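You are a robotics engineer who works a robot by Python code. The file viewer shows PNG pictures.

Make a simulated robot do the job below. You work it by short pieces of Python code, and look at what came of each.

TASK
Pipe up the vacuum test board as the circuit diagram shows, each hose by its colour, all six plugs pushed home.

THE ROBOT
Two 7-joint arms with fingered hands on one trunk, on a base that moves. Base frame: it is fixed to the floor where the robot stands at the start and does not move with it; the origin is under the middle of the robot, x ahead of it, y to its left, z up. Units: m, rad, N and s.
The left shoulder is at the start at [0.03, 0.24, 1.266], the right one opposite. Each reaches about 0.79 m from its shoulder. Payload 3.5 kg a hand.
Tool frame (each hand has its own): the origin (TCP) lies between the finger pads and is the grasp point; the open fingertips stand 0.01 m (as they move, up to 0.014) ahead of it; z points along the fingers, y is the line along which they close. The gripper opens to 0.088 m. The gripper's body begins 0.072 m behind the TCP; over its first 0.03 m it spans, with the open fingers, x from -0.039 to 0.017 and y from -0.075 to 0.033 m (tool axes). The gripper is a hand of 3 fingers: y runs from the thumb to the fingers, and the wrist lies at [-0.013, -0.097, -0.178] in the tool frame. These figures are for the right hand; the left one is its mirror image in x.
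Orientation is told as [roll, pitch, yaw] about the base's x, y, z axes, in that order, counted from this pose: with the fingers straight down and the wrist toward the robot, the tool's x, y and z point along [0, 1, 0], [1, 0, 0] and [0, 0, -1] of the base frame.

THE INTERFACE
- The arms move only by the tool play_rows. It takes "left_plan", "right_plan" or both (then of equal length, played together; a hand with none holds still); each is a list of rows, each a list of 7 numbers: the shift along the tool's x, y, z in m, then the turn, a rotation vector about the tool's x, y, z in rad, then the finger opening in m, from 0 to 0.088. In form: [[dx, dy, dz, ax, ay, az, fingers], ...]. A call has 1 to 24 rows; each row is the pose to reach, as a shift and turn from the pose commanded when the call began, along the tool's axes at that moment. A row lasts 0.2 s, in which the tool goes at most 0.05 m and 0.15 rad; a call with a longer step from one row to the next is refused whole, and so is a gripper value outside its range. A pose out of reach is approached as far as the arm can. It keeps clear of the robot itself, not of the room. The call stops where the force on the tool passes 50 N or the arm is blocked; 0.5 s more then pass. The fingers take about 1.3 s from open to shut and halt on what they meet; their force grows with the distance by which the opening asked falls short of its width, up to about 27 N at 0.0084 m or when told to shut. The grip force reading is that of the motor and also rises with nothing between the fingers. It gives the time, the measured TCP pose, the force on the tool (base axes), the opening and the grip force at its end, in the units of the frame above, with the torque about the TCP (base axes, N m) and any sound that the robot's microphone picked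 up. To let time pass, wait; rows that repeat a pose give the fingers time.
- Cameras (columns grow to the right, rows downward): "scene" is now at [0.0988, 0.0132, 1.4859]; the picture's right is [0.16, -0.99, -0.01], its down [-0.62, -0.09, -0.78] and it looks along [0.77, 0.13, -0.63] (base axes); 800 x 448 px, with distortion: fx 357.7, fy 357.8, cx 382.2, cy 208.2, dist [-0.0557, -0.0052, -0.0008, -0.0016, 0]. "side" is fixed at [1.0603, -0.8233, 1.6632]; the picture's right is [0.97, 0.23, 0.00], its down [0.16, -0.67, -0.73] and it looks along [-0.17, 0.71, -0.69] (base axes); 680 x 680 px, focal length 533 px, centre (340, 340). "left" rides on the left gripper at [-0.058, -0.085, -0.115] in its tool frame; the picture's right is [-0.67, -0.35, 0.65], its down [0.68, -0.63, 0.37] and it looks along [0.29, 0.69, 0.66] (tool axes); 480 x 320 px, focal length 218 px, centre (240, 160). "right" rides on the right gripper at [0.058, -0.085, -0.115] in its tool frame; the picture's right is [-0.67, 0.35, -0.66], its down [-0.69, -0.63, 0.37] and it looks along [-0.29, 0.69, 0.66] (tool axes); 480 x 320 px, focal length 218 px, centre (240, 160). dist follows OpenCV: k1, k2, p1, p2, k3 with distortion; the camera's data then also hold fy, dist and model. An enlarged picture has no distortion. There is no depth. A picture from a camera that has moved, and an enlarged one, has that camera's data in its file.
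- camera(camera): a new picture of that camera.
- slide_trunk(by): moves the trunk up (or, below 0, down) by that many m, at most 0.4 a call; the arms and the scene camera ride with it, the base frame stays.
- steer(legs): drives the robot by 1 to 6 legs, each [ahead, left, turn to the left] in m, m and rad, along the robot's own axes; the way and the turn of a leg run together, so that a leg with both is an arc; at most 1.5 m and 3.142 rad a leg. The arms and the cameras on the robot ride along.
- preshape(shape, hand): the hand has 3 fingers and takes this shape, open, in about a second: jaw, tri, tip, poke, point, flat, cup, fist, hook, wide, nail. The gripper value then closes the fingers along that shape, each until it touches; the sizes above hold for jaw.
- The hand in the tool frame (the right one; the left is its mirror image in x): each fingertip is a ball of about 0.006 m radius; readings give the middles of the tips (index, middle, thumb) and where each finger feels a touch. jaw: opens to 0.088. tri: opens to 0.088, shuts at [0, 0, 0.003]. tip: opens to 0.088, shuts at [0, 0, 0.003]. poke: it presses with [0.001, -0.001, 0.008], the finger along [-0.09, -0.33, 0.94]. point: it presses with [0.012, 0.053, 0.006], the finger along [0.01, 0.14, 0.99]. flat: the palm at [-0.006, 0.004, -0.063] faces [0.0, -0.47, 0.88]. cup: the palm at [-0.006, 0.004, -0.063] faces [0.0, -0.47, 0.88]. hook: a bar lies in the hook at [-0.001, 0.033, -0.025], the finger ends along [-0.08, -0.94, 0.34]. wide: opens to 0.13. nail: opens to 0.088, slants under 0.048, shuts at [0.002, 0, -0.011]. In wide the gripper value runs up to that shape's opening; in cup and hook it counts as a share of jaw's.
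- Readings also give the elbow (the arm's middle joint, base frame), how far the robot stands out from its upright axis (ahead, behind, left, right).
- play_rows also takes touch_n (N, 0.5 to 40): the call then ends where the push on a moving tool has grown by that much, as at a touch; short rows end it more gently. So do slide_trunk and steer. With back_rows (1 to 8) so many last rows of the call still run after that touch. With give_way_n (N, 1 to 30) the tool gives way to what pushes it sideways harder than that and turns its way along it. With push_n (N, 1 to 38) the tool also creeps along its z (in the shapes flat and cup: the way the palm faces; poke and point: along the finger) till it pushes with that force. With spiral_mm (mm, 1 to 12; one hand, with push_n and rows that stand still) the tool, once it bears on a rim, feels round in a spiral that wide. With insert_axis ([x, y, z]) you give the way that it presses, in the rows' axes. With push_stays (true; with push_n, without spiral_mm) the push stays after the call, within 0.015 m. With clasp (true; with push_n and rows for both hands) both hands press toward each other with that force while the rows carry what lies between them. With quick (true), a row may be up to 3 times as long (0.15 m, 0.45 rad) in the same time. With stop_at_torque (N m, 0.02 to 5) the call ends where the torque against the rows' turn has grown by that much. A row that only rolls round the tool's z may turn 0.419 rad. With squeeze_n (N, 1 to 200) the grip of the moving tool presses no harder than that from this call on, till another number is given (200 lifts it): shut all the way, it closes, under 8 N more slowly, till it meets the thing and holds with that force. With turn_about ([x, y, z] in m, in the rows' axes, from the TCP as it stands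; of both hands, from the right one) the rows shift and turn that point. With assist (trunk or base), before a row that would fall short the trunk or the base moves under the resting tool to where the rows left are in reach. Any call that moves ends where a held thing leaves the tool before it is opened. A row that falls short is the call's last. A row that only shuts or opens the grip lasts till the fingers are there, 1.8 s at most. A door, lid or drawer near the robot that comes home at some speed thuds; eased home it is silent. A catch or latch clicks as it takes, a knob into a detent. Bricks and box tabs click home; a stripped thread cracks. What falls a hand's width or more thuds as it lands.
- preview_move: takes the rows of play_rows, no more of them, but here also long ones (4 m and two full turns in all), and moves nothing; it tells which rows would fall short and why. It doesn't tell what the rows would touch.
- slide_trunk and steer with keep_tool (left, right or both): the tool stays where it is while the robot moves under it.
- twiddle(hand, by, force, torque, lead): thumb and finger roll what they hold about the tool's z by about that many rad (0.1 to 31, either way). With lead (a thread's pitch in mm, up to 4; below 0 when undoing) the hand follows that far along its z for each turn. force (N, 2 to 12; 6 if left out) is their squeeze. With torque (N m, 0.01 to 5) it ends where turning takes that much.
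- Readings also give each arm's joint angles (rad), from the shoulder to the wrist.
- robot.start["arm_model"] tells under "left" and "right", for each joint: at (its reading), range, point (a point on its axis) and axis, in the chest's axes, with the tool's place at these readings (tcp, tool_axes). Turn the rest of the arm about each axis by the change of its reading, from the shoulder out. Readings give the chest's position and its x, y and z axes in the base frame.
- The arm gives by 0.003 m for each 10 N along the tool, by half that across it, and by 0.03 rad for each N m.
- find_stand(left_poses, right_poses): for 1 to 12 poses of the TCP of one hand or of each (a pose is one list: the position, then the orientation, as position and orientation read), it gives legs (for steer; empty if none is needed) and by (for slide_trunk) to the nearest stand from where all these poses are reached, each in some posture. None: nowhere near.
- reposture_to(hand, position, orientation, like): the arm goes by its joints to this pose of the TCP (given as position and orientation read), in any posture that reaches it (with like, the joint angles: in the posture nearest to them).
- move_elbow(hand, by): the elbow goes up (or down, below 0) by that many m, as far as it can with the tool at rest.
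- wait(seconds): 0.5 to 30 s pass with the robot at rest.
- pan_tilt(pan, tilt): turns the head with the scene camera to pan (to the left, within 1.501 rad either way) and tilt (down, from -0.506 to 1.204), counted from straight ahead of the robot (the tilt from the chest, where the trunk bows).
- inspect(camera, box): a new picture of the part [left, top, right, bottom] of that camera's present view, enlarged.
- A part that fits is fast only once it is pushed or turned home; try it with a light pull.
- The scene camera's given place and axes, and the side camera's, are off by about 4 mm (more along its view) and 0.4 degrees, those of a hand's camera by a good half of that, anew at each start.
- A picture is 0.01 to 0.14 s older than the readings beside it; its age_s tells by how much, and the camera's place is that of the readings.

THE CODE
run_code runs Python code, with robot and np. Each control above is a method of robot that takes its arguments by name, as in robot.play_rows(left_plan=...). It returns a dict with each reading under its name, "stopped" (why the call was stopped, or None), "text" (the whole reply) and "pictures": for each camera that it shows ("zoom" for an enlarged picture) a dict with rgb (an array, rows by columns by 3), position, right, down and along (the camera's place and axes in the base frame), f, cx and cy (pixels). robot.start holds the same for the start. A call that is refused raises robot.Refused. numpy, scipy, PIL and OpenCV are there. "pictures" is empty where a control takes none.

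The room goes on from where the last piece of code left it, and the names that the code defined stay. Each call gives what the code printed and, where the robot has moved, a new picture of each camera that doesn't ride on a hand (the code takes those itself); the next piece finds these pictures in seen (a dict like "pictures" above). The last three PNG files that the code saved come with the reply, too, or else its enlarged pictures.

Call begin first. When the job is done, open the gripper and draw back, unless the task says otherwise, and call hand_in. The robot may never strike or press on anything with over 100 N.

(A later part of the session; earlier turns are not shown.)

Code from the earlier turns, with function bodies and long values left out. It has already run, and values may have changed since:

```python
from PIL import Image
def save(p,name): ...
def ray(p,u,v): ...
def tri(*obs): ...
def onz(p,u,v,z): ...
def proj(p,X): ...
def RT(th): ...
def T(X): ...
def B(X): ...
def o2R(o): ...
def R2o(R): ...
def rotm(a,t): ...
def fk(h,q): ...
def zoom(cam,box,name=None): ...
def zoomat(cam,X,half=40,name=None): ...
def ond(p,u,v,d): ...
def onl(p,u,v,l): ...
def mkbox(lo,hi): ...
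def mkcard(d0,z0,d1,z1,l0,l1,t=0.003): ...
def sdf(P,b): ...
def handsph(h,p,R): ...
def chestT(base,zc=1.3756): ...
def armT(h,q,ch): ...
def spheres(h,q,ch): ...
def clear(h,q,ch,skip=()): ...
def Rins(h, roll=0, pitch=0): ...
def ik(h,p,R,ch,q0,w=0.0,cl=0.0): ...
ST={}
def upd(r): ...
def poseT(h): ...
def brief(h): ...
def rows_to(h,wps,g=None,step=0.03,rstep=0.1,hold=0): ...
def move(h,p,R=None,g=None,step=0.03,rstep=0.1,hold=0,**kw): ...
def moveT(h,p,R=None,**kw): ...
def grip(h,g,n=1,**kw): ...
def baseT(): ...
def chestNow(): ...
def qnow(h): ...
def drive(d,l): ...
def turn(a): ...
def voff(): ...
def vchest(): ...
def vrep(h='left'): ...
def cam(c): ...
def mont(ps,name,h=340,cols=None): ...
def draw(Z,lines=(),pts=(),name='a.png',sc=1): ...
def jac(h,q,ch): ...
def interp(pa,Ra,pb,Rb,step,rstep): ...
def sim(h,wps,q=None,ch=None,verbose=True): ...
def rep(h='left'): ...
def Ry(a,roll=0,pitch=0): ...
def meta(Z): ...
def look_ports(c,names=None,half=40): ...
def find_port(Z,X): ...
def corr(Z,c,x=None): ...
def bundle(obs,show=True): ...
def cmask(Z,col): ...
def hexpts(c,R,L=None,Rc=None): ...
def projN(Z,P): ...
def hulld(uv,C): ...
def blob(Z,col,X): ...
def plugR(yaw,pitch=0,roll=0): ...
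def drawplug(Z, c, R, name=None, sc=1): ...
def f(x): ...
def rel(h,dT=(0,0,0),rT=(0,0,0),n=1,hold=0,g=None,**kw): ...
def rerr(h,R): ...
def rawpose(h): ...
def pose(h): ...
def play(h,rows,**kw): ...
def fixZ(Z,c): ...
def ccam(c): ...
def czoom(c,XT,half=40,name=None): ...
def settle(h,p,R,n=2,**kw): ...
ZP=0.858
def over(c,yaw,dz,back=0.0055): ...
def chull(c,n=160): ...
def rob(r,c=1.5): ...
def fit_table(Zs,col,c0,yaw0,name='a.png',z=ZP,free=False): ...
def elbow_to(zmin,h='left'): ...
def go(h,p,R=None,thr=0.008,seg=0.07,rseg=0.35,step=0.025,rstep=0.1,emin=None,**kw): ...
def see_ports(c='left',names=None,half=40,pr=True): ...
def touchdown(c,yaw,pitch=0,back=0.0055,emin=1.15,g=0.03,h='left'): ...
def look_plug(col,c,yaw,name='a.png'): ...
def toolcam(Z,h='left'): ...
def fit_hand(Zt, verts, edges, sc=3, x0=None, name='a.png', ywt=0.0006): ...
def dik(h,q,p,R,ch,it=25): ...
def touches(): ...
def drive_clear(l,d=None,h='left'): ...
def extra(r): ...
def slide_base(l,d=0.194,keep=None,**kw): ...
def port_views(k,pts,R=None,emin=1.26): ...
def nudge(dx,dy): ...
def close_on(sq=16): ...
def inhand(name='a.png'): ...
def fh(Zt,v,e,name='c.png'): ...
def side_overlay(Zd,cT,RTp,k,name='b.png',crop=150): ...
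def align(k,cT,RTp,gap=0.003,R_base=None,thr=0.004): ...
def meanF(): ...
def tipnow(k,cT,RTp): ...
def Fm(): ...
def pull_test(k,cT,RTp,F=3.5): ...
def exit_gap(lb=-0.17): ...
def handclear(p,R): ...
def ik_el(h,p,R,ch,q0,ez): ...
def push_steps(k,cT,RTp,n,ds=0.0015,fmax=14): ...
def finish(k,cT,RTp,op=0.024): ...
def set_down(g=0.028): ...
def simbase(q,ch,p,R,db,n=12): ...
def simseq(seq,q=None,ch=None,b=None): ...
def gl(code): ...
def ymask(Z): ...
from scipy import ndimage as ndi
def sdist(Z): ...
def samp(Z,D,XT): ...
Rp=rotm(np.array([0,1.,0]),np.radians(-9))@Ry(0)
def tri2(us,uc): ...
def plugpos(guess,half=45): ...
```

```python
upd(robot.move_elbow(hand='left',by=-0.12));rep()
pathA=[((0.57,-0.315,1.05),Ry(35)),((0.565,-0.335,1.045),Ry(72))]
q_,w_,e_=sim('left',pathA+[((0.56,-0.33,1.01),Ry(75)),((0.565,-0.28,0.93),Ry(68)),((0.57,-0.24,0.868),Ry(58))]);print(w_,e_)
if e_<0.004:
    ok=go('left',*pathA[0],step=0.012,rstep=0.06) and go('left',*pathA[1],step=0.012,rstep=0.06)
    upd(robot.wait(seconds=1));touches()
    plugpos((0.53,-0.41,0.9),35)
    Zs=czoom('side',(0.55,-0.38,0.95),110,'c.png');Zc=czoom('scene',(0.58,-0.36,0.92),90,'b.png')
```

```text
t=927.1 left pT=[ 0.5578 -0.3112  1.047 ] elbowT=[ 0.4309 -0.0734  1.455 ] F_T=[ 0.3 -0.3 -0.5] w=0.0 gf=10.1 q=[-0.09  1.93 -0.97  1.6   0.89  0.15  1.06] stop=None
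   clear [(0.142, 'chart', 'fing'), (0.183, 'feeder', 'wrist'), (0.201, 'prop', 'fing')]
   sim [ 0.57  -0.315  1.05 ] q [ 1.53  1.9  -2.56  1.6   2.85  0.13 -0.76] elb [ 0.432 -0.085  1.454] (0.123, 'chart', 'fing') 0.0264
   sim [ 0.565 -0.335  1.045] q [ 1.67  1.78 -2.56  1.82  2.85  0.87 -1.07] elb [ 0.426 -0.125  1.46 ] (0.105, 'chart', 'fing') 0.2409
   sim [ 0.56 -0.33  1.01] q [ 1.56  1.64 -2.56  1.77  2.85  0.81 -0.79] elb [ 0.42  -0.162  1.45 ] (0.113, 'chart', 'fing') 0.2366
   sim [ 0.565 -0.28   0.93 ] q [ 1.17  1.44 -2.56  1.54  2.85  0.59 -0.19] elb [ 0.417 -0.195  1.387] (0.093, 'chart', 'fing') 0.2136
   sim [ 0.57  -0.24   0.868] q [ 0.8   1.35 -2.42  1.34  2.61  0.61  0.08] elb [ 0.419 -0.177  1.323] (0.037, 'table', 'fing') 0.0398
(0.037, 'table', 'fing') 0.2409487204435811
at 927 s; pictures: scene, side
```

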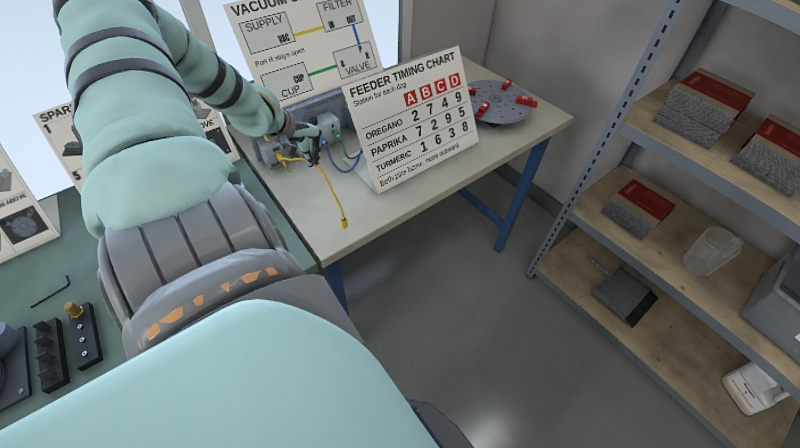

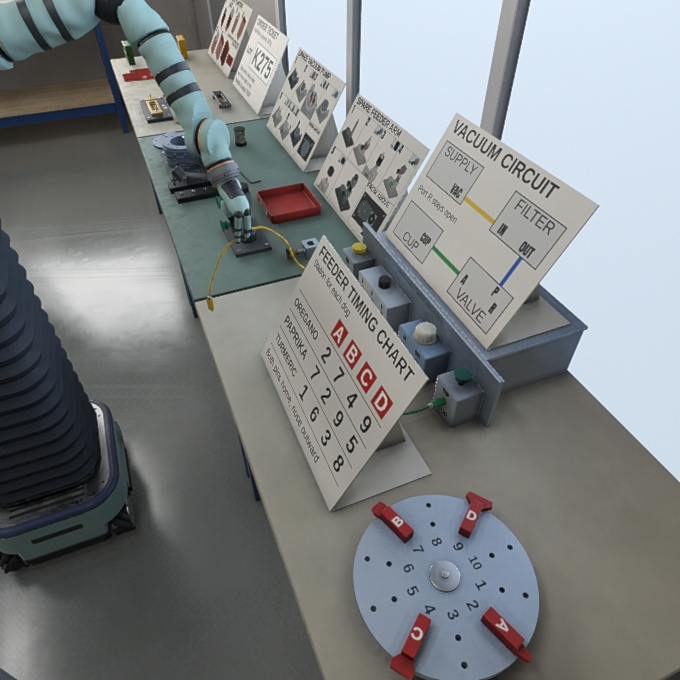

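```python
def Rq(yw,up=0,roll=0): return RT(np.radians(yw))@rotm(np.array([0,1.,0]),np.radians(-up))@Ry(0,roll)
tail=[((0.565,-0.335,1.045),Ry(72)),((0.56,-0.33,1.01),Ry(75)),((0.565,-0.28,0.93),Ry(68)),((0.57,-0.24,0.868),Ry(58))]
pp_=(0.558,-0.311,1.047)
for nm,det in [('up15',[(pp_,Rq(17,15)),(pp_,Rq(40,15))]),('up25',[(pp_,Rq(17,25)),(pp_,Rq(45,15))]),('roll+15',[(pp_,Rq(17,0,15)),(pp_,Rq(45,0,15))]),('roll-15',[(pp_,Rq(17,0,-15)),(pp_,Rq(45,0,-15))]),('both',[(pp_,Rq(17,15,-12)),(pp_,Rq(45,10,-10))]),('both+',[(pp_,Rq(17,15,12)),(pp_,Rq(45,10,10))])]:
    print(nm);q_,w_,e_=sim('left',det+tail[:1]+tail[-1:]);print('  ',w_,round(e_,4))
```

```text
up15
   sim [ 0.558 -0.311  1.047] q [-1.05  2.04 -0.06  1.69  2.85  0.29 -1.  ] elb [ 0.423 -0.098  1.467] (0.141, 'chart', 'fing') 0.0002
   sim [ 0.558 -0.311  1.047] q [-1.14  2.55 -0.24  1.72  2.85  0.46 -0.22] elb [ 0.351 -0.219  1.501] (0.125, 'chart', 'fing') 0.0558
   sim [ 0.565 -0.335  1.045] q [-1.14  2.56 -0.27  1.6   2.85  0.25  0.64] elb [ 0.351 -0.219  1.501] (0.115, 'chart', 'fing') 0.088
   sim [ 0.57  -0.24   0.868] q [-1.14  2.2   0.24  1.81  0.03 -0.88  2.99] elb [ 0.404 -0.145  1.481] (0.103, 'chart', 'fing') 0.4014
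   (0.103, 'chart', 'fing') 0.4014
up25
   sim [ 0.558 -0.311  1.047] q [-1.14  2.23 -0.06  1.76  2.85  0.55 -1.03] elb [ 0.404 -0.146  1.481] (0.138, 'chart', 'fing') 0.0132
   sim [ 0.558 -0.311  1.047] q [-1.14  2.56 -0.27  1.72  2.85  0.44 -0.1 ] elb [ 0.351 -0.219  1.501] (0.125, 'chart', 'fing') 0.0579
   sim [ 0.565 -0.335  1.045] q [-1.14  2.56 -0.27  1.6   2.85  0.25  0.64] elb [ 0.351 -0.219  1.501] (0.115, 'chart', 'fing') 0.088
   sim [ 0.57  -0.24   0.868] q [-1.14  2.2   0.24  1.81  0.03 -0.88  2.99] elb [ 0.404 -0.145  1.481] (0.103, 'chart', 'fing') 0.4014
   (0.103, 'chart', 'fing') 0.4014
roll+15
   sim [ 0.558 -0.311  1.047] q [ 0.16  1.85 -1.04  1.45 -1.01  0.49  2.72] elb [ 0.437 -0.081  1.433] (0.131, 'chart', 'fing') 0.0001
   sim [ 0.558 -0.311  1.047] q [ 1.67  1.78 -2.56  1.44 -1.11  0.33  2.99] elb [ 0.427 -0.122  1.46 ] (0.097, 'chart', 'fing') 0.1521
   sim [ 0.565 -0.335  1.045] q [-0.22  0.7   0.63  1.78 -2.85  1.64  2.99] elb [ 0.348 -0.019  1.151] (0.09, 'chart', 'fing') 0.3206
   sim [ 0.57  -0.24   0.868] q [-0.24  0.39  0.77  1.34 -2.85  0.95  2.99] elb [ 0.274 -0.002  1.104] (0.039, 'table', 'fing') 0.2026
   (0.039, 'table', 'fing') 0.3206
roll-15
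   sim [ 0.558 -0.311  1.047] q [-0.16  1.91 -1.03  1.64  1.61  0.56  0.1 ] elb [ 0.435 -0.067  1.443] (0.138, 'feeder', 'wrist') 0.0001
   sim [ 0.558 -0.311  1.047] q [-0.08  1.91 -1.01  1.85  2.73  0.73 -0.74] elb [ 0.435 -0.071  1.446] (0.141, 'feeder', 'wrist') 0.0
   sim [ 0.565 -0.335  1.045] q [ 1.67  1.78 -2.56  1.82  2.85  0.87 -1.07] elb [ 0.426 -0.125  1.46 ] (0.115, 'chart', 'fing') 0.2409
   sim [ 0.57  -0.24   0.868] q [ 0.78  1.36 -2.39  1.34  2.62  0.61  0.06] elb [ 0.42  -0.174  1.323] (0.037, 'table', 'fing') 0.2265
   (0.037, 'table', 'fing') 0.2409
both
   sim [ 0.558 -0.311  1.047] q [-0.14  1.93 -0.99  1.78  2.29  0.53 -0.73] elb [ 0.433 -0.07   1.451] (0.143, 'chart', 'fing') 0.0002
   sim [ 0.558 -0.311  1.047] q [ 1.51  1.88 -2.56  1.85  2.85  0.77 -1.12] elb [ 0.432 -0.091  1.453] (0.139, 'chart', 'fing') 0.0415
   sim [ 0.565 -0.335  1.045] q [ 1.67  1.78 -2.56  1.82  2.85  0.87 -1.07] elb [ 0.426 -0.125  1.46 ] (0.118, 'chart', 'fing') 0.2409
   sim [ 0.57  -0.24   0.868] q [ 0.78  1.36 -2.39  1.34  2.62  0.61  0.06] elb [ 0.42  -0.174  1.323] (0.037, 'table', 'fing') 0.2265
   (0.037, 'table', 'fing') 0.2409
both+
   sim [ 0.558 -0.311  1.047] q [-1.14  2.17  0.04  1.58  1.15 -0.17  1.09] elb [ 0.41  -0.135  1.477] (0.129, 'chart', 'fing') 0.0056
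   sim [ 0.558 -0.311  1.047] q [-1.14  2.3  -0.05  1.58  1.35 -0.25  1.53] elb [ 0.393 -0.165  1.487] (0.134, 'chart', 'fing') 0.0199
   sim [ 0.565 -0.335  1.045] q [-1.14  2.02  0.27  1.61  1.28 -0.75  2.03] elb [ 0.423 -0.099  1.465] (0.139, 'chart', 'fing') 0.0594
   sim [ 0.57  -0.24   0.868] q [-1.14  2.2   0.24  1.81  0.03 -0.88  2.99] elb [ 0.404 -0.145  1.481] (0.116, 'chart', 'fing') 0.4014
   (0.116, 'chart', 'fing') 0.4014
at 927 s; pictures: none, as the robot has not moved
```

```python
ch0=chestNow();pn,Rn_=poseT('left')
def trace(q,sgn,n=40,ds=0.08):
    pp,RR,J=jac('left',q,ch0);prev=None;out=[]
    for i in range(n):
        _,_,J=jac('left',q,ch0);v=np.linalg.svd(J)[2][-1]
        if prev is None: v=v*np.sign(v[4])*sgn
        elif v@prev<0: v=-v
        prev=v;q,e=dik('left',q+v*ds,pp,RR,ch0)
        if i%4==3: print('   ',q.round(2),armT('left',q,ch0)[2][3].round(3),round(e,4))
for s in(1,-1): print(s);trace(qnow('left'),s)
for bb in [(-0.10,0.05),(-0.10,0.12),(0.0,-0.05),(0.0,0.05),(0.05,0.1),(-0.15,0.0)]:
    b0=baseT();q_,ch_,w_,e_=simbase(qnow('left'),ch0,pn,Rn_,(bb[0]-b0[0],bb[1]-b0[1]));print(bb,q_.round(2),round(e_,4))
    q_,w_,e_=sim('left',pathA,q=q_,ch=ch_,verbose=False);print('      ',q_.round(2),w_,round(e_,4))
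    q_,w_,e_=sim('left',tail[1:],q=q_,ch=ch_,verbose=False);print('      ',q_.round(2),w_,round(e_,4))
```

```text
1
    [-0.32  1.93 -0.74  1.59  0.89  0.15  1.07] [ 0.433 -0.071  1.452] 0.0002
    [-0.54  1.93 -0.52  1.57  0.88  0.15  1.09] [ 0.432 -0.071  1.452] 0.0001
    [-0.76  1.92 -0.29  1.56  0.84  0.15  1.13] [ 0.433 -0.069  1.451] 0.0001
    [-0.91  1.9  -0.12  1.55  0.7   0.13  1.26] [ 0.433 -0.064  1.448] 0.0
    [-0.96  1.88 -0.05  1.54  0.47  0.11  1.47] [ 0.434 -0.059  1.445] 0.0
    [-0.97  1.86 -0.02  1.54  0.24  0.1   1.69] [ 0.435 -0.054  1.442] 0.0001
    [-0.97  1.84  0.    1.54  0.01  0.1   1.9 ] [ 0.436 -0.05   1.439] 0.0001
    [-0.97  1.82  0.02  1.54 -0.23  0.1   2.12] [ 0.437 -0.046  1.436] 0.0001
    [-0.96  1.8   0.04  1.54 -0.46  0.11  2.33] [ 0.437 -0.042  1.433] 0.0001
    [-0.95  1.78  0.06  1.54 -0.7   0.12  2.54] [ 0.438 -0.037  1.429] 0.0
-1
    [ 0.13  1.93 -1.2   1.6   0.88  0.15  1.05] [ 0.433 -0.072  1.453] 0.0
    [ 0.36  1.93 -1.42  1.61  0.87  0.15  1.05] [ 0.433 -0.072  1.453] 0.0
    [ 0.59  1.93 -1.65  1.61  0.86  0.15  1.06] [ 0.433 -0.073  1.453] 0.0
    [ 0.81  1.93 -1.87  1.61  0.84  0.15  1.06] [ 0.433 -0.073  1.453] 0.0
    [ 1.04  1.93 -2.1   1.6   0.82  0.15  1.06] [ 0.433 -0.073  1.453] 0.0
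    [ 1.26  1.93 -2.32  1.59  0.81  0.15  1.07] [ 0.432 -0.074  1.454] 0.0002
    [ 1.49  1.93 -2.55  1.58  0.8   0.16  1.06] [ 0.432 -0.074  1.454] 0.0001
    [ 1.55  1.93 -2.61  1.57  0.8   0.16  1.06] [ 0.432 -0.075  1.454] 0.0001
    [ 1.49  1.93 -2.56  1.58  0.8   0.16  1.06] [ 0.432 -0.074  1.454] 0.0
    [ 1.72  1.93 -2.78  1.56  0.81  0.16  1.05] [ 0.432 -0.075  1.454] 0.0001
(-0.1, 0.05) [ 0.99  1.73 -1.88  1.39 -0.7   0.14  2.67] 0.0001
       [ 1.51  1.46 -2.46  1.39  1.3  -0.68  2.14] (0.132, 'chart', 'fing') 0.0001
       [ 0.74  1.3  -2.06  1.17  0.24 -0.42  2.82] (0.037, 'table', 'fing') 0.0
(-0.1, 0.12) [ 1.08  1.53 -1.91  1.14 -0.75  0.27  2.72] 0.0
       [ 1.47  1.2  -2.54  1.07  1.74 -0.6   1.84] (0.123, 'chart', 'fing') 0.1704
       [ 0.87  1.11 -2.24  0.9   0.63 -0.27  2.53] (0.037, 'table', 'fing') 0.0
(0.0, -0.05) [-0.33  2.03 -0.73  2.    2.68  0.34 -0.75] 0.0
       [-1.14  2.56 -0.25  1.98  2.85  0.55  0.46] (0.133, 'chart', 'fing') 0.0781
       [-1.14  2.56  0.03  2.02  2.6   1.17  0.08] (0.097, 'chart', 'fing') 0.3771
(0.0, 0.05) [-0.09  1.68 -0.51  1.77  1.04 -0.53  1.12] 0.0001
       [ 0.21  1.36 -0.5   1.72  1.15 -1.63  2.22] (0.132, 'chart', 'fing') 0.0
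       [-0.06  1.2  -0.69  1.53  0.5  -0.99  2.11] (0.037, 'table', 'fing') 0.0
(0.05, 0.1) [ 0.18  1.52 -0.61  1.78  1.05 -0.81  1.21] 0.0002
       [ 0.44  1.21 -0.63  1.65  1.17 -1.81  2.31] (0.132, 'chart', 'fing') 0.0
       [ 0.14  1.13 -0.83  1.53  0.58 -1.16  2.19] (0.037, 'table', 'fing') 0.0002
(-0.15, 0.0) [ 0.39  1.76 -1.3   1.27 -0.28  0.3   2.09] 0.0002
       [ 1.39  1.6  -2.37  1.35  1.26 -0.58  1.98] (0.132, 'chart', 'fing') 0.0002
       [ 0.45  1.36 -1.73  1.03  0.02 -0.26  2.79] (0.037, 'table', 'fing') 0.0
at 927 s; pictures: none, as the robot has not moved
```

```python
r=slide_base(0.08,d=0.02,keep='left');rep();touches()
q_,w_,e_=sim('left',pathA+tail[1:]);print(w_,e_)
if e_<0.004:
    ok=go('left',*pathA[0],step=0.012,rstep=0.06) and go('left',*pathA[1],step=0.012,rstep=0.06)
    upd(robot.wait(seconds=1));touches()
    plugpos((0.53,-0.41,0.9),35)
    Zs=czoom('side',(0.55,-0.38,0.95),110,'c.png');Zc=czoom('scene',(0.58,-0.36,0.92),90,'b.png')
```

```text
base [ 0.0304  0.0766 -1.5699] None
t=931.2 left pT=[ 0.5586 -0.3109  1.0463] elbowT=[0.5654 0.0402 1.3613] F_T=[0. 0. 0.] w=0.0 gf=10.0 q=[ 0.04  1.59 -0.52  1.77  1.08 -0.69  1.12] stop=None
   clear [(0.14, 'chart', 'fing'), (0.183, 'feeder', 'wrist'), (0.199, 'prop', 'fing')]
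   tips [[-0.0082, 0.0033, 0.0041], [0.0084, 0.0003, 0.0061], [-0.0008, -0.0081, 0.004]] touch [[-0.0057, 0.007, 0.0033], [0.0102, 0.0068, 0.0028], [0.0007, -0.0063, 0.0022]]
   sim [ 0.57  -0.315  1.05 ] q [ 0.08  1.52 -0.49  1.78  1.03 -1.    1.52] elb [0.569 0.032 1.341] (0.134, 'chart', 'fing') 0.0
   sim [ 0.565 -0.335  1.045] q [ 0.33  1.27 -0.55  1.67  1.16 -1.74  2.25] elb [ 0.547 -0.021  1.283] (0.132, 'chart', 'fing') 0.0
   sim [ 0.56 -0.33  1.01] q [ 0.32  1.2  -0.59  1.63  1.09 -1.73  2.31] elb [ 0.539 -0.024  1.262] (0.134, 'chart', 'fing') 0.0
   sim [ 0.565 -0.28   0.93 ] q [ 0.14  1.19 -0.66  1.62  0.82 -1.41  2.23] elb [0.54  0.014 1.244] (0.099, 'table', 'fing') 0.0
   sim [ 0.57  -0.24   0.868] q [ 0.03  1.16 -0.74  1.53  0.55 -1.08  2.13] elb [0.537 0.038 1.23 ] (0.037, 'table', 'fing') 0.0
(0.037, 'table', 'fing') 1.0838714077247917e-06
t=933.1 left pT=[ 0.5688 -0.3147  1.0509] elbowT=[0.5662 0.0346 1.3447] F_T=[ 0.5 -0.3 -0.5] w=0.0 gf=10.1 q=[ 0.06  1.53 -0.48  1.78  1.02 -0.98  1.52] stop=None
   clear [(0.138, 'chart', 'fing'), (0.193, 'feeder', 'flange'), (0.204, 'prop', 'fing')]
t=936.3 left pT=[ 0.5653 -0.3353  1.0453] elbowT=[ 0.5442 -0.0224  1.2816] F_T=[-0.4  0.2 -0.6] w=0.0 gf=10.5 q=[ 0.33  1.28 -0.54  1.67  1.16 -1.74  2.24] stop=None
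   clear [(0.134, 'chart', 'fing'), (0.195, 'feeder', 'fore3'), (0.201, 'prop', 'fing')]
   tips [[-0.0082, 0.0033, 0.0041], [0.0104, 0.0014, 0.0046], [-0.0008, -0.0081, 0.004]] touch [[-0.0057, 0.007, 0.0033], [0.0102, 0.0068, 0.0028], [0.0007, -0.0063, 0.0022]]
plug at [ 0.522 -0.411  0.897] [np.float64(0.0006), np.float64(0.0006)]
at 937 s; pictures: scene, side, c.png, b.png
```

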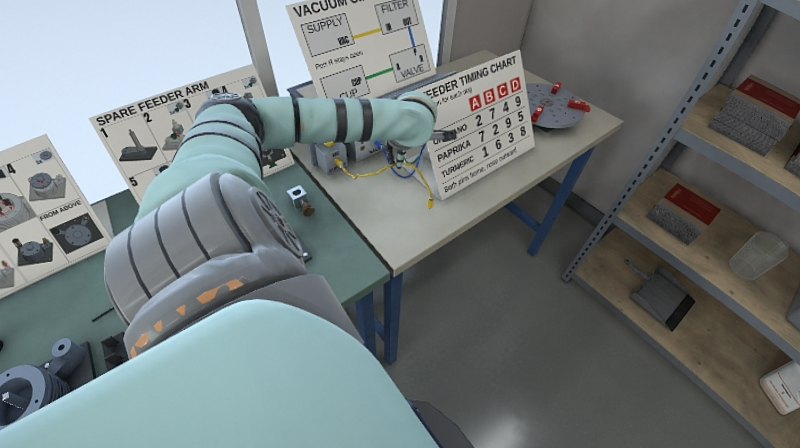

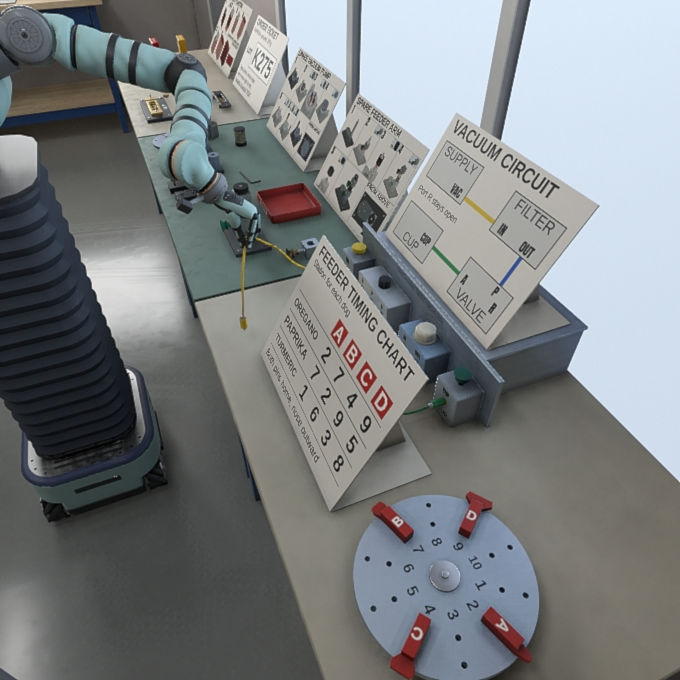

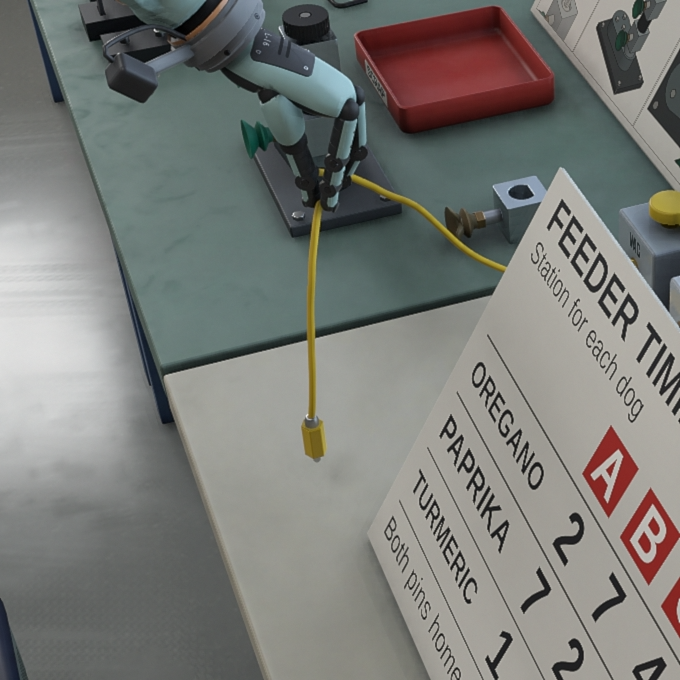

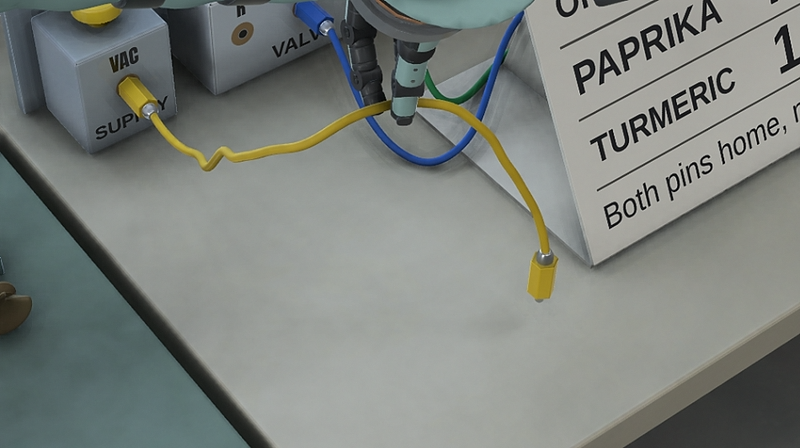

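```python
pathB=[((0.582,-0.30,1.045),Ry(95)),((0.58,-0.295,1.018),Ry(95)),((0.574,-0.262,0.998),Ry(95)),((0.57,-0.215,0.955),Ry(90)),((0.578,-0.19,0.91),Ry(80)),((0.59,-0.176,0.868),Ry(66))]
q_,w_,e_=sim('left',pathB);print(w_,e_)
if e_<0.004 and w_[0]>0.015:
    ok=go('left',*pathB[0],step=0.012,rstep=0.06);upd(robot.wait(seconds=1));plugpos((0.57,-0.385,0.9),25)
    ok=ok and go('left',*pathB[1],step=0.008) and go('left',*pathB[2],step=0.008)
    Zs=czoom('side',(0.57,-0.33,0.92),80,'c.png');Zc=czoom('scene',(0.58,-0.34,0.90),90,'b.png')
```

```text
sim [ 0.582 -0.3    1.045] q [ 0.33  1.27 -0.54  1.63  1.37 -2.03  2.68] elb [ 0.543 -0.021  1.283] (0.141, 'chart', 'fing') 0.0
   sim [ 0.58  -0.295  1.018] q [ 0.31  1.23 -0.56  1.61  1.3  -1.98  2.67] elb [ 0.539 -0.019  1.269] (0.169, 'chart', 'palm2') 0.0
   sim [ 0.574 -0.262  0.998] q [ 0.2   1.26 -0.56  1.7   1.26 -1.93  2.73] elb [0.546 0.004 1.271] (0.158, 'feeder', 'fing') 0.0
   sim [ 0.57  -0.215  0.955] q [ 0.03  1.28 -0.59  1.78  1.07 -1.73  2.69] elb [0.55  0.039 1.269] (0.098, 'feeder', 'palm') 0.0
   sim [ 0.578 -0.19   0.91 ] q [-0.06  1.27 -0.65  1.73  0.81 -1.44  2.53] elb [0.549 0.058 1.262] (0.052, 'feeder', 'flange') 0.0
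   sim [ 0.59  -0.176  0.868] q [-0.1   1.25 -0.74  1.61  0.53 -1.1   2.34] elb [0.546 0.069 1.254] (0.015, 'feeder', 'wrist') 0.0
(0.015, 'feeder', 'wrist') 5.124644691330579e-07
at 937 s; pictures: none, as the robot has not moved
```

```python
pathB=[((0.582,-0.305,1.045),Ry(95)),((0.58,-0.30,1.018),Ry(95)),((0.574,-0.268,0.998),Ry(95)),((0.57,-0.222,0.955),Ry(92)),((0.574,-0.198,0.91),Ry(84)),((0.58,-0.188,0.868),Ry(74))]
q_,w_,e_=sim('left',pathB,verbose=False);print(w_,e_)
if e_<0.004 and w_[0]>0.02:
    ok=go('left',*pathB[0],step=0.012,rstep=0.06);upd(robot.wait(seconds=1));plugpos((0.57,-0.385,0.9),25)
    ok=ok and go('left',*pathB[1],step=0.008) and go('left',*pathB[2],step=0.008)
    Zs=czoom('side',(0.57,-0.33,0.92),80,'c.png');Zc=czoom('scene',(0.58,-0.34,0.90),90,'b.png')
```

```text
(0.037, 'table', 'fing') 8.930034084545147e-07
t=939.8 left pT=[ 0.5816 -0.3051  1.0454] elbowT=[ 0.5414 -0.0235  1.2829] F_T=[-0.4 -0.8 -0.3] w=0.0 gf=10.5 q=[ 0.34  1.26 -0.54  1.62  1.37 -2.04  2.68] stop=None
   clear [(0.167, 'chart', 'palm2'), (0.194, 'feeder', 'fore3'), (0.212, 'prop', 'cam')]
plug at [ 0.57  -0.393  0.898] [np.float64(0.0006), np.float64(0.0006)]
t=942.1 left pT=[ 0.5802 -0.2998  1.0177] elbowT=[ 0.5393 -0.021   1.2706] F_T=[-0.1  0.2  0.1] w=0.0 gf=9.8 q=[ 0.31  1.23 -0.56  1.6   1.29 -1.97  2.66] stop=None
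   clear [(0.167, 'chart', 'palm2'), (0.174, 'feeder', 'fore3'), (0.187, 'table', 'fing')]
t=943.5 left pT=[ 0.5741 -0.2678  0.9984] elbowT=[0.5435 0.0004 1.2765] F_T=[-0.   0.6  0.2] w=0.0 gf=9.7 q=[ 0.2   1.26 -0.56  1.7   1.26 -1.92  2.72] stop=None
   clear [(0.16, 'feeder', 'fore4'), (0.168, 'table', 'fing'), (0.172, 'part', 'fing')]
at 944 s; pictures: scene, side, c.png, b.png
```

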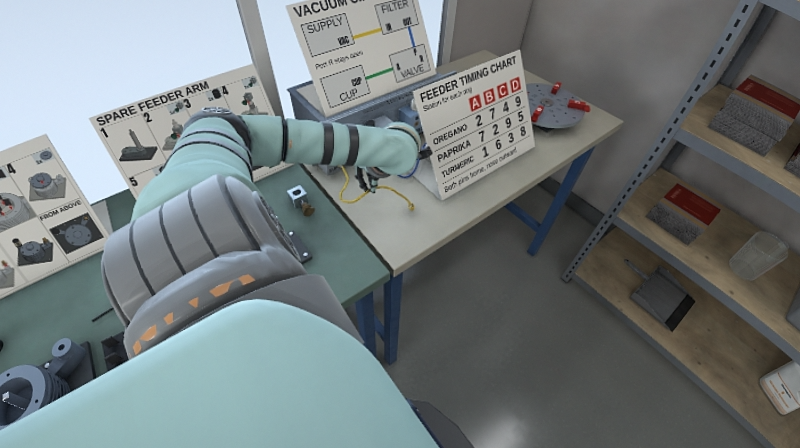

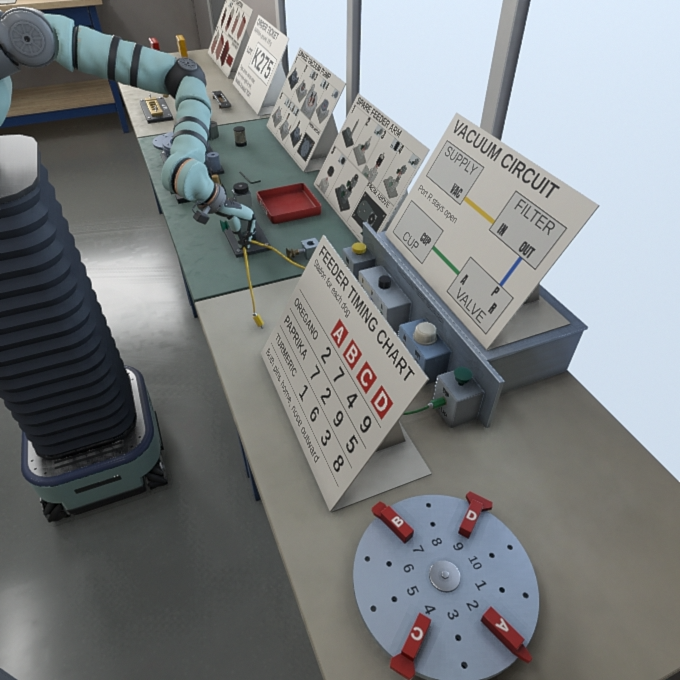

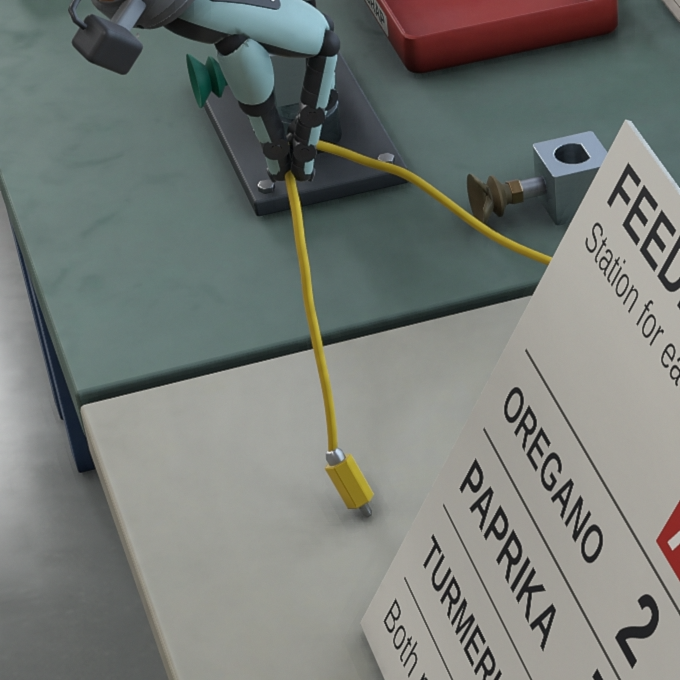

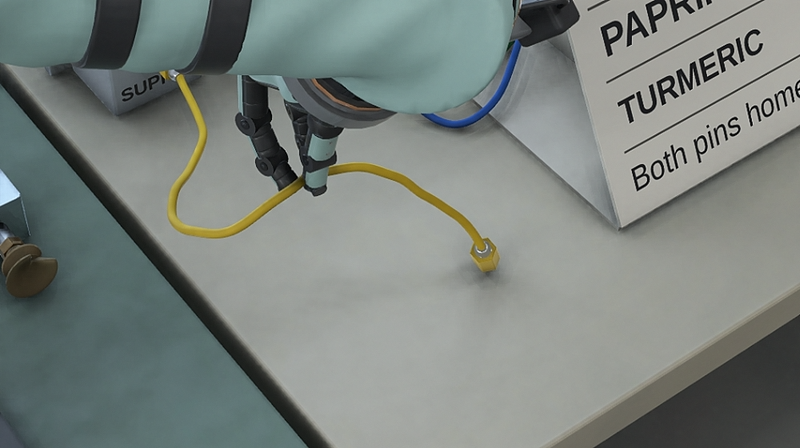

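```python
ok=go('left',*pathB[3],step=0.01) and go('left',*pathB[4],step=0.01) and go('left',*pathB[5],step=0.01)
Zs=czoom('side',(0.58,-0.28,0.87),90,'c.png');Zc=czoom('scene',(0.58,-0.31,0.87),90,'b.png')
P=ccam('left');Image.fromarray(P['rgb']).resize((960,640)).save('a.png')
```

```text
t=945.5 left pT=[ 0.5698 -0.2215  0.9551] elbowT=[0.5484 0.0307 1.2693] F_T=[ 0.1  0.  -1.1] w=0.0 gf=9.9 q=[ 0.05  1.27 -0.59  1.76  1.11 -1.78  2.72] stop=None
   clear [(0.103, 'feeder', 'palm'), (0.124, 'part', 'fing'), (0.126, 'table', 'fing')]
t=947.2 left pT=[ 0.5736 -0.1977  0.9098] elbowT=[0.5443 0.0496 1.2555] F_T=[ 0.2 -0.9 -0.5] w=0.0 gf=9.5 q=[-0.03  1.24 -0.64  1.72  0.87 -1.52  2.58] stop=None
   clear [(0.063, 'feeder', 'flange'), (0.08, 'table', 'fing'), (0.087, 'part', 'fing')]
t=948.6 left pT=[ 0.58   -0.1884  0.8681] elbowT=[0.5391 0.0573 1.2387] F_T=[ 0.4  0.3 -0.3] w=0.0 gf=10.3 q=[-0.06  1.2  -0.71  1.61  0.65 -1.27  2.42] stop=None
   clear [(0.038, 'feeder', 'fore6'), (0.039, 'table', 'fing'), (0.067, 'part', 'fing')]
at 949 s; pictures: scene, side, c.png, b.png, a.png
```

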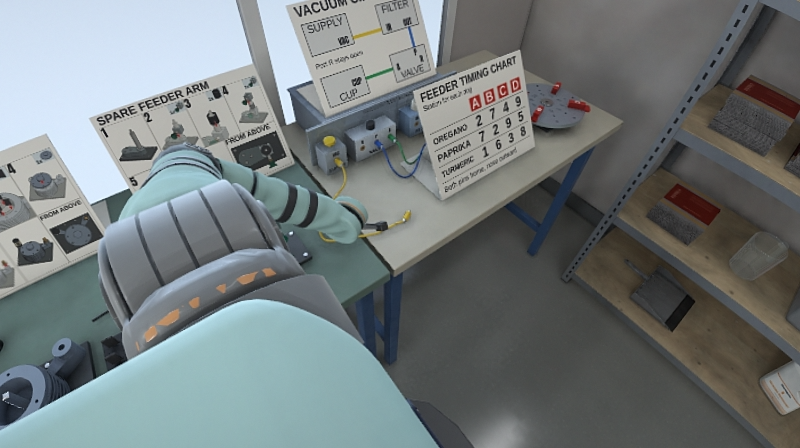

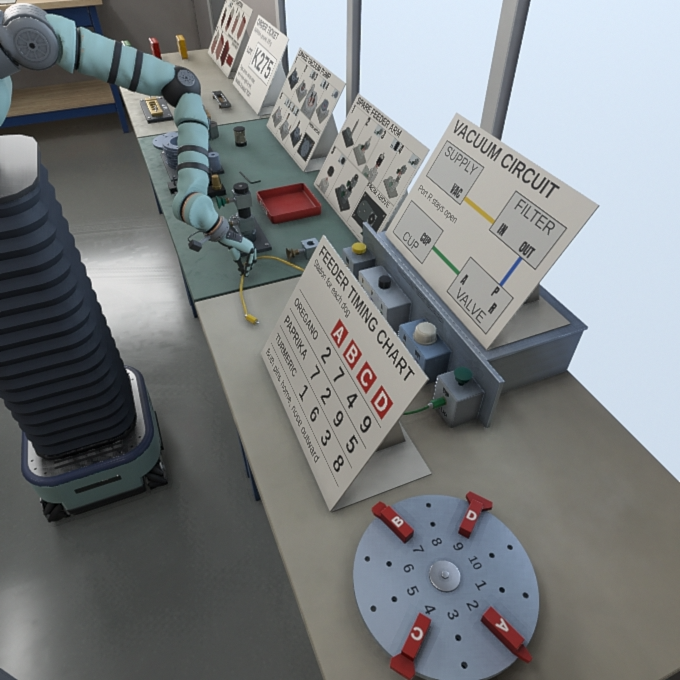

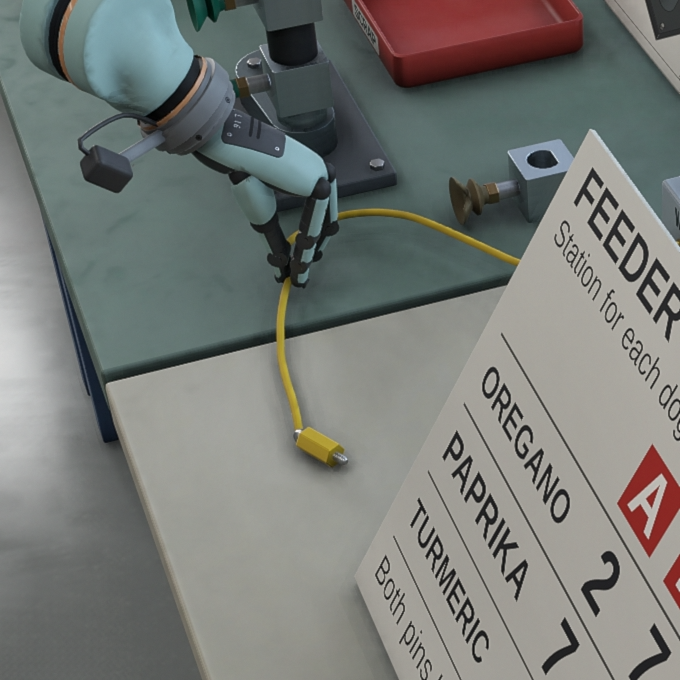

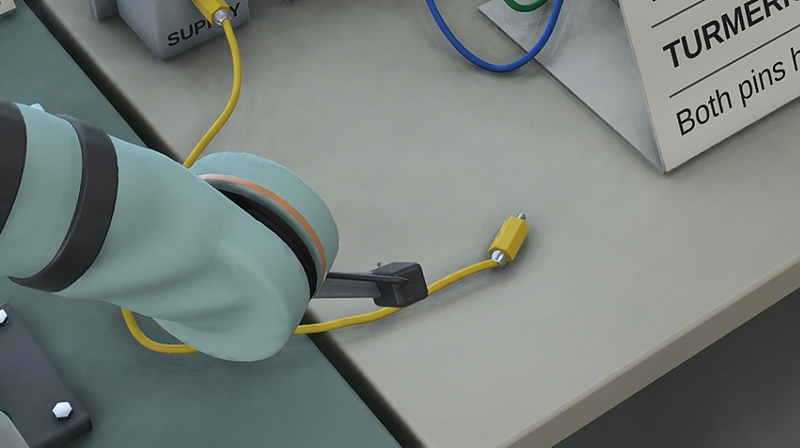

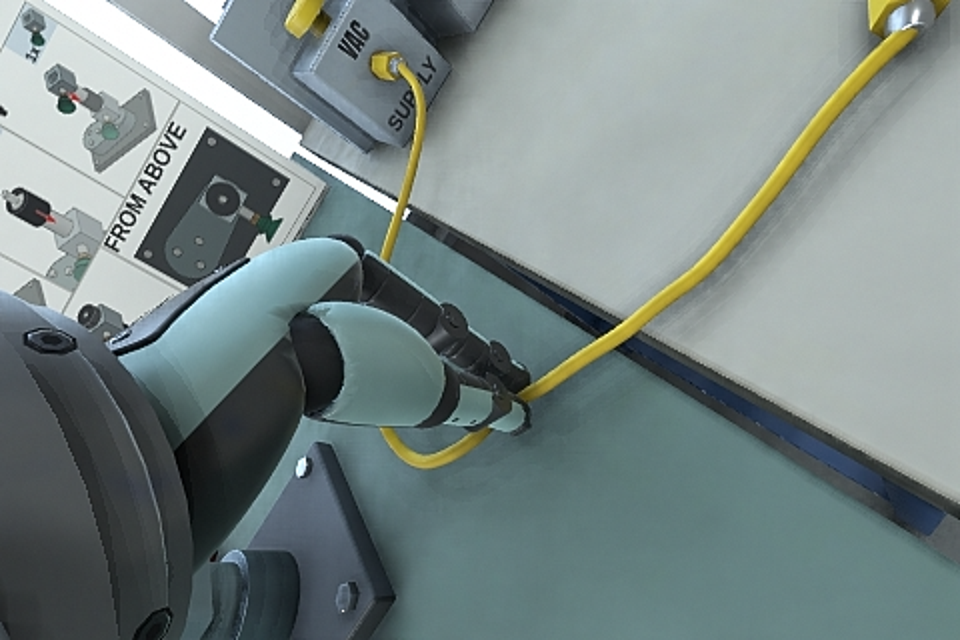

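```python
Zs=czoom('side',(0.555,-0.365,ZP),25);Zc=czoom('scene',(0.555,-0.365,ZP),25)
c,yaw=fit_table([Zs,Zc],'yellow',(0.555,-0.365,ZP),-55,'a.png')
from scipy.optimize import minimize
N=40;Lh=0.485;end=c[:2]-0.018*np.array([np.cos(np.radians(yaw)),np.sin(np.radians(yaw))]);st=np.array([0.778,-0.305])
def shape(th): return st+np.cumsum(np.c_[np.cos(th),np.sin(th)]*Lh/N,0)
th0=np.radians(np.interp(np.arange(N),[0,8,20,28,39],[180,120,160,260,290]))
s=minimize(lambda th:np.sum(np.diff(np.r_[np.pi,th])**2),th0,constraints={'type':'eq','fun':lambda th:shape(th)[-1]-end},method='SLSQP',options={'maxiter':300})
X=shape(s.x)
for i in range(3,N,3): print(round((i+1)*Lh/N,3),X[i].round(3),np.degrees(s.x[i]).round())
```

```text
plug yellow [ 0.5495 -0.3598] yaw -62.0 roll,dz,pitch [ 0.1321 -0.     -0.0002] med 1.32
0.049 [ 0.733 -0.289] 151.0
0.085 [ 0.704 -0.266] 137.0
0.121 [ 0.68  -0.239] 131.0
0.158 [ 0.656 -0.212] 133.0
0.194 [ 0.629 -0.188] 142.0
0.23 [ 0.596 -0.172] 160.0
0.267 [ 0.56  -0.169] 184.0
0.303 [ 0.527 -0.182] 212.0
0.34 [ 0.504 -0.21 ] 241.0
0.376 [ 0.497 -0.246] 267.0
0.412 [ 0.504 -0.281] 287.0
0.449 [ 0.52  -0.314] 300.0
0.485 [ 0.541 -0.344] 306.0
at 949 s; pictures: a.png
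```

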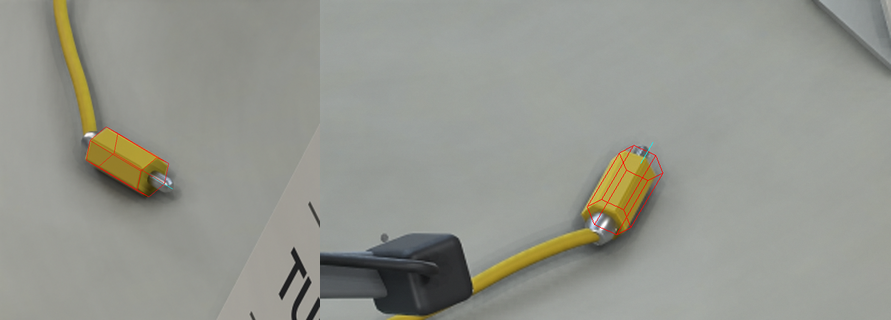

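```python
ok=go('left',(0.537,-0.19,0.8645),Ry(50),step=0.008,rstep=0.05,thr=0.015)
if ok:
    grip('left',0.022,n=2,squeeze_n=16)
    ok=go('left',(0.537,-0.195,0.92),Ry(50),step=0.012)
    upd(robot.wait(seconds=1))
Zs=czoom('side',(0.58,-0.28,0.87),90,'c.png');Zc=czoom('scene',(0.58,-0.31,0.87),90,'b.png')
```

```text
t=951.8 left pT=[ 0.5366 -0.1903  0.8649] elbowT=[0.5451 0.0653 1.2547] F_T=[ 1.  -0.1 -0.2] w=0.0 gf=10.0 q=[-0.09  1.25 -0.81  1.72  0.36 -1.03  2.25] stop=None
   clear [(0.035, 'table', 'fing'), (0.041, 'feeder', 'wrist'), (0.117, 'part', 'fing')]
t=955.3 left pT=[ 0.5373 -0.1946  0.9202] elbowT=[0.5605 0.0617 1.3005] F_T=[-1.  -0.2 -0.3] w=0.022 gf=0.1 q=[-0.1   1.41 -0.77  1.9   0.49 -1.1   2.27] stop=None
   clear [(0.05, 'feeder', 'flange'), (0.09, 'table', 'fing'), (0.131, 'part', 'fing')]
at 957 s; pictures: scene, side, c.png, b.png
```

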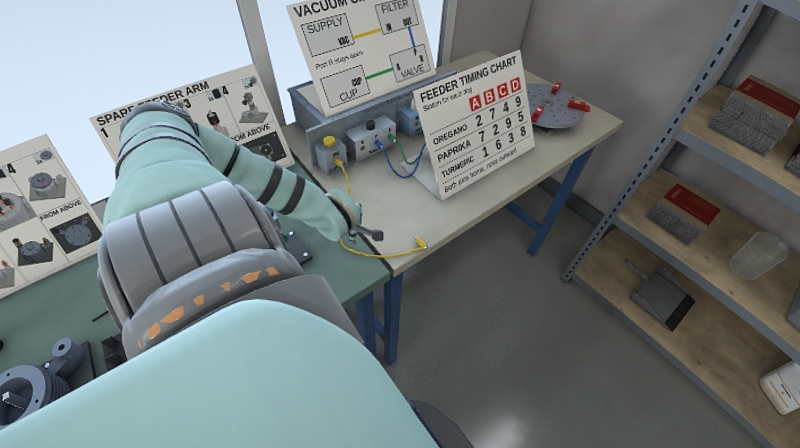

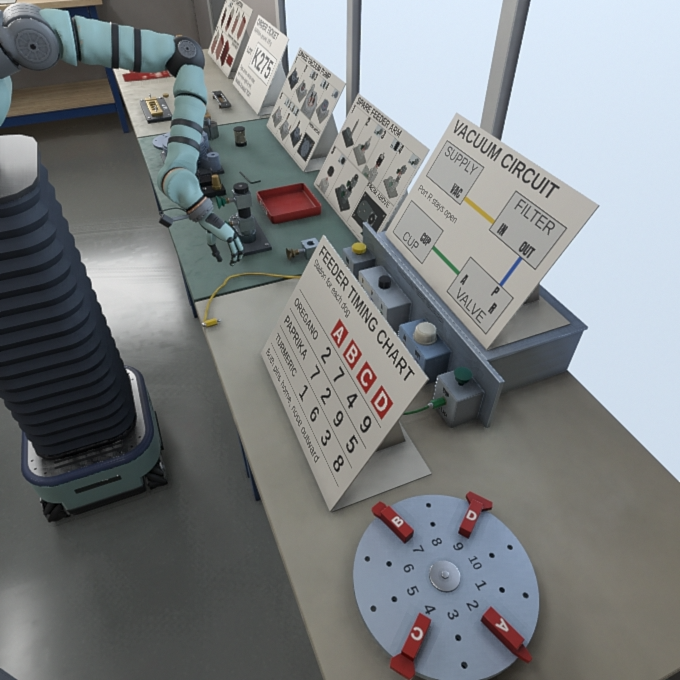

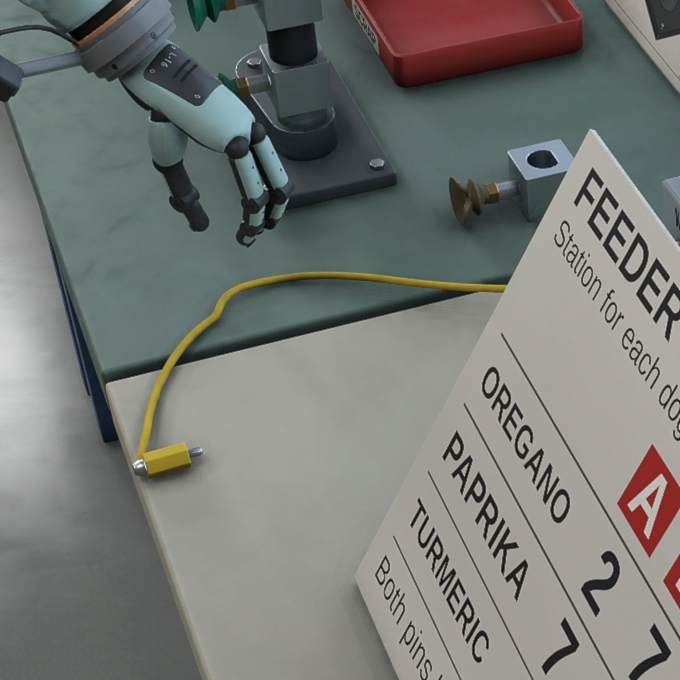

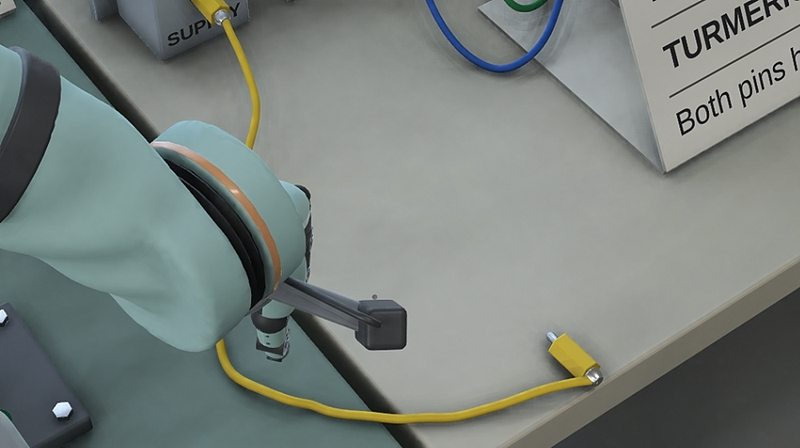

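```python
Zs=czoom('side',(0.457,-0.33,ZP),25);Zc=czoom('scene',(0.457,-0.33,ZP),25)
g0=T(onz(corr(seen['side'],'side'),211,322,ZP));print(g0)
c,yaw=fit_table([Zs],'yellow',g0,0,'c.png')
pathC=[((0.50,-0.26,0.925),Ry(30)),(over(c,yaw,0.045),Ry(yaw))]
q_,w_,e_=sim('left',pathC+[(over(c,yaw,0.002),Ry(yaw))]);print(w_,e_)
if e_<0.004 and w_[0]>0.015:
    ok=go('left',*pathC[0],step=0.04,rstep=0.14) and go('left',*pathC[1],step=0.04,rstep=0.14)
    Z=czoom('left',c,60);Image.fromarray(Z['rgb']).resize((960,640),Image.LANCZOS).save('b.png')
    c,yaw=fit_table([Z],'yellow',c,yaw,'a.png')
```

```text
[ 0.4606 -0.3332  0.858 ]
plug yellow [ 0.46  -0.336] yaw 1.7 roll,dz,pitch [-0.1054  0.     -0.    ] med 0.8
   sim [ 0.5   -0.26   0.925] q [ 0.1   1.36 -0.86  1.82  0.48 -0.91  1.89] elb [0.555 0.031 1.286] (0.059, 'feeder', 'flange') 0.0
   sim [ 0.4545 -0.3362  0.903 ] q [ 0.44  1.24 -1.15  1.54  0.56 -0.47  1.27] elb [ 0.535 -0.035  1.27 ] (0.072, 'table', 'fing') 0.0
   sim [ 0.4545 -0.3362  0.86  ] q [ 0.41  1.12 -1.14  1.38  0.48 -0.39  1.25] elb [ 0.518 -0.039  1.237] (0.029, 'table', 'fing') 0.0
(0.029, 'table', 'fing') 1.98023650797071e-06
t=958.4 left pT=[ 0.5001 -0.2607  0.9254] elbowT=[0.5539 0.031  1.2905] F_T=[0.3 0.3 0.5] w=0.022 gf=0.1 q=[ 0.09  1.36 -0.85  1.82  0.48 -0.9   1.88] stop=None
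   clear [(0.096, 'feeder', 'wrist'), (0.096, 'table', 'fing'), (0.186, 'chart', 'fing')]
t=960.7 left pT=[ 0.4546 -0.3359  0.9027] elbowT=[ 0.5342 -0.0328  1.2736] F_T=[ 0.1 -0.3  0. ] w=0.022 gf=0.0 q=[ 0.43  1.24 -1.14  1.55  0.56 -0.47  1.27] stop=None
   clear [(0.072, 'table', 'fing'), (0.113, 'feeder', 'fore5'), (0.135, 'chart', 'fing')]
plug yellow [ 0.4526 -0.3327] yaw -8.6 roll,dz,pitch [-0.159   0.      0.0002] med 1.3
at 961 s; pictures: scene, side, c.png, b.png, a.png
```

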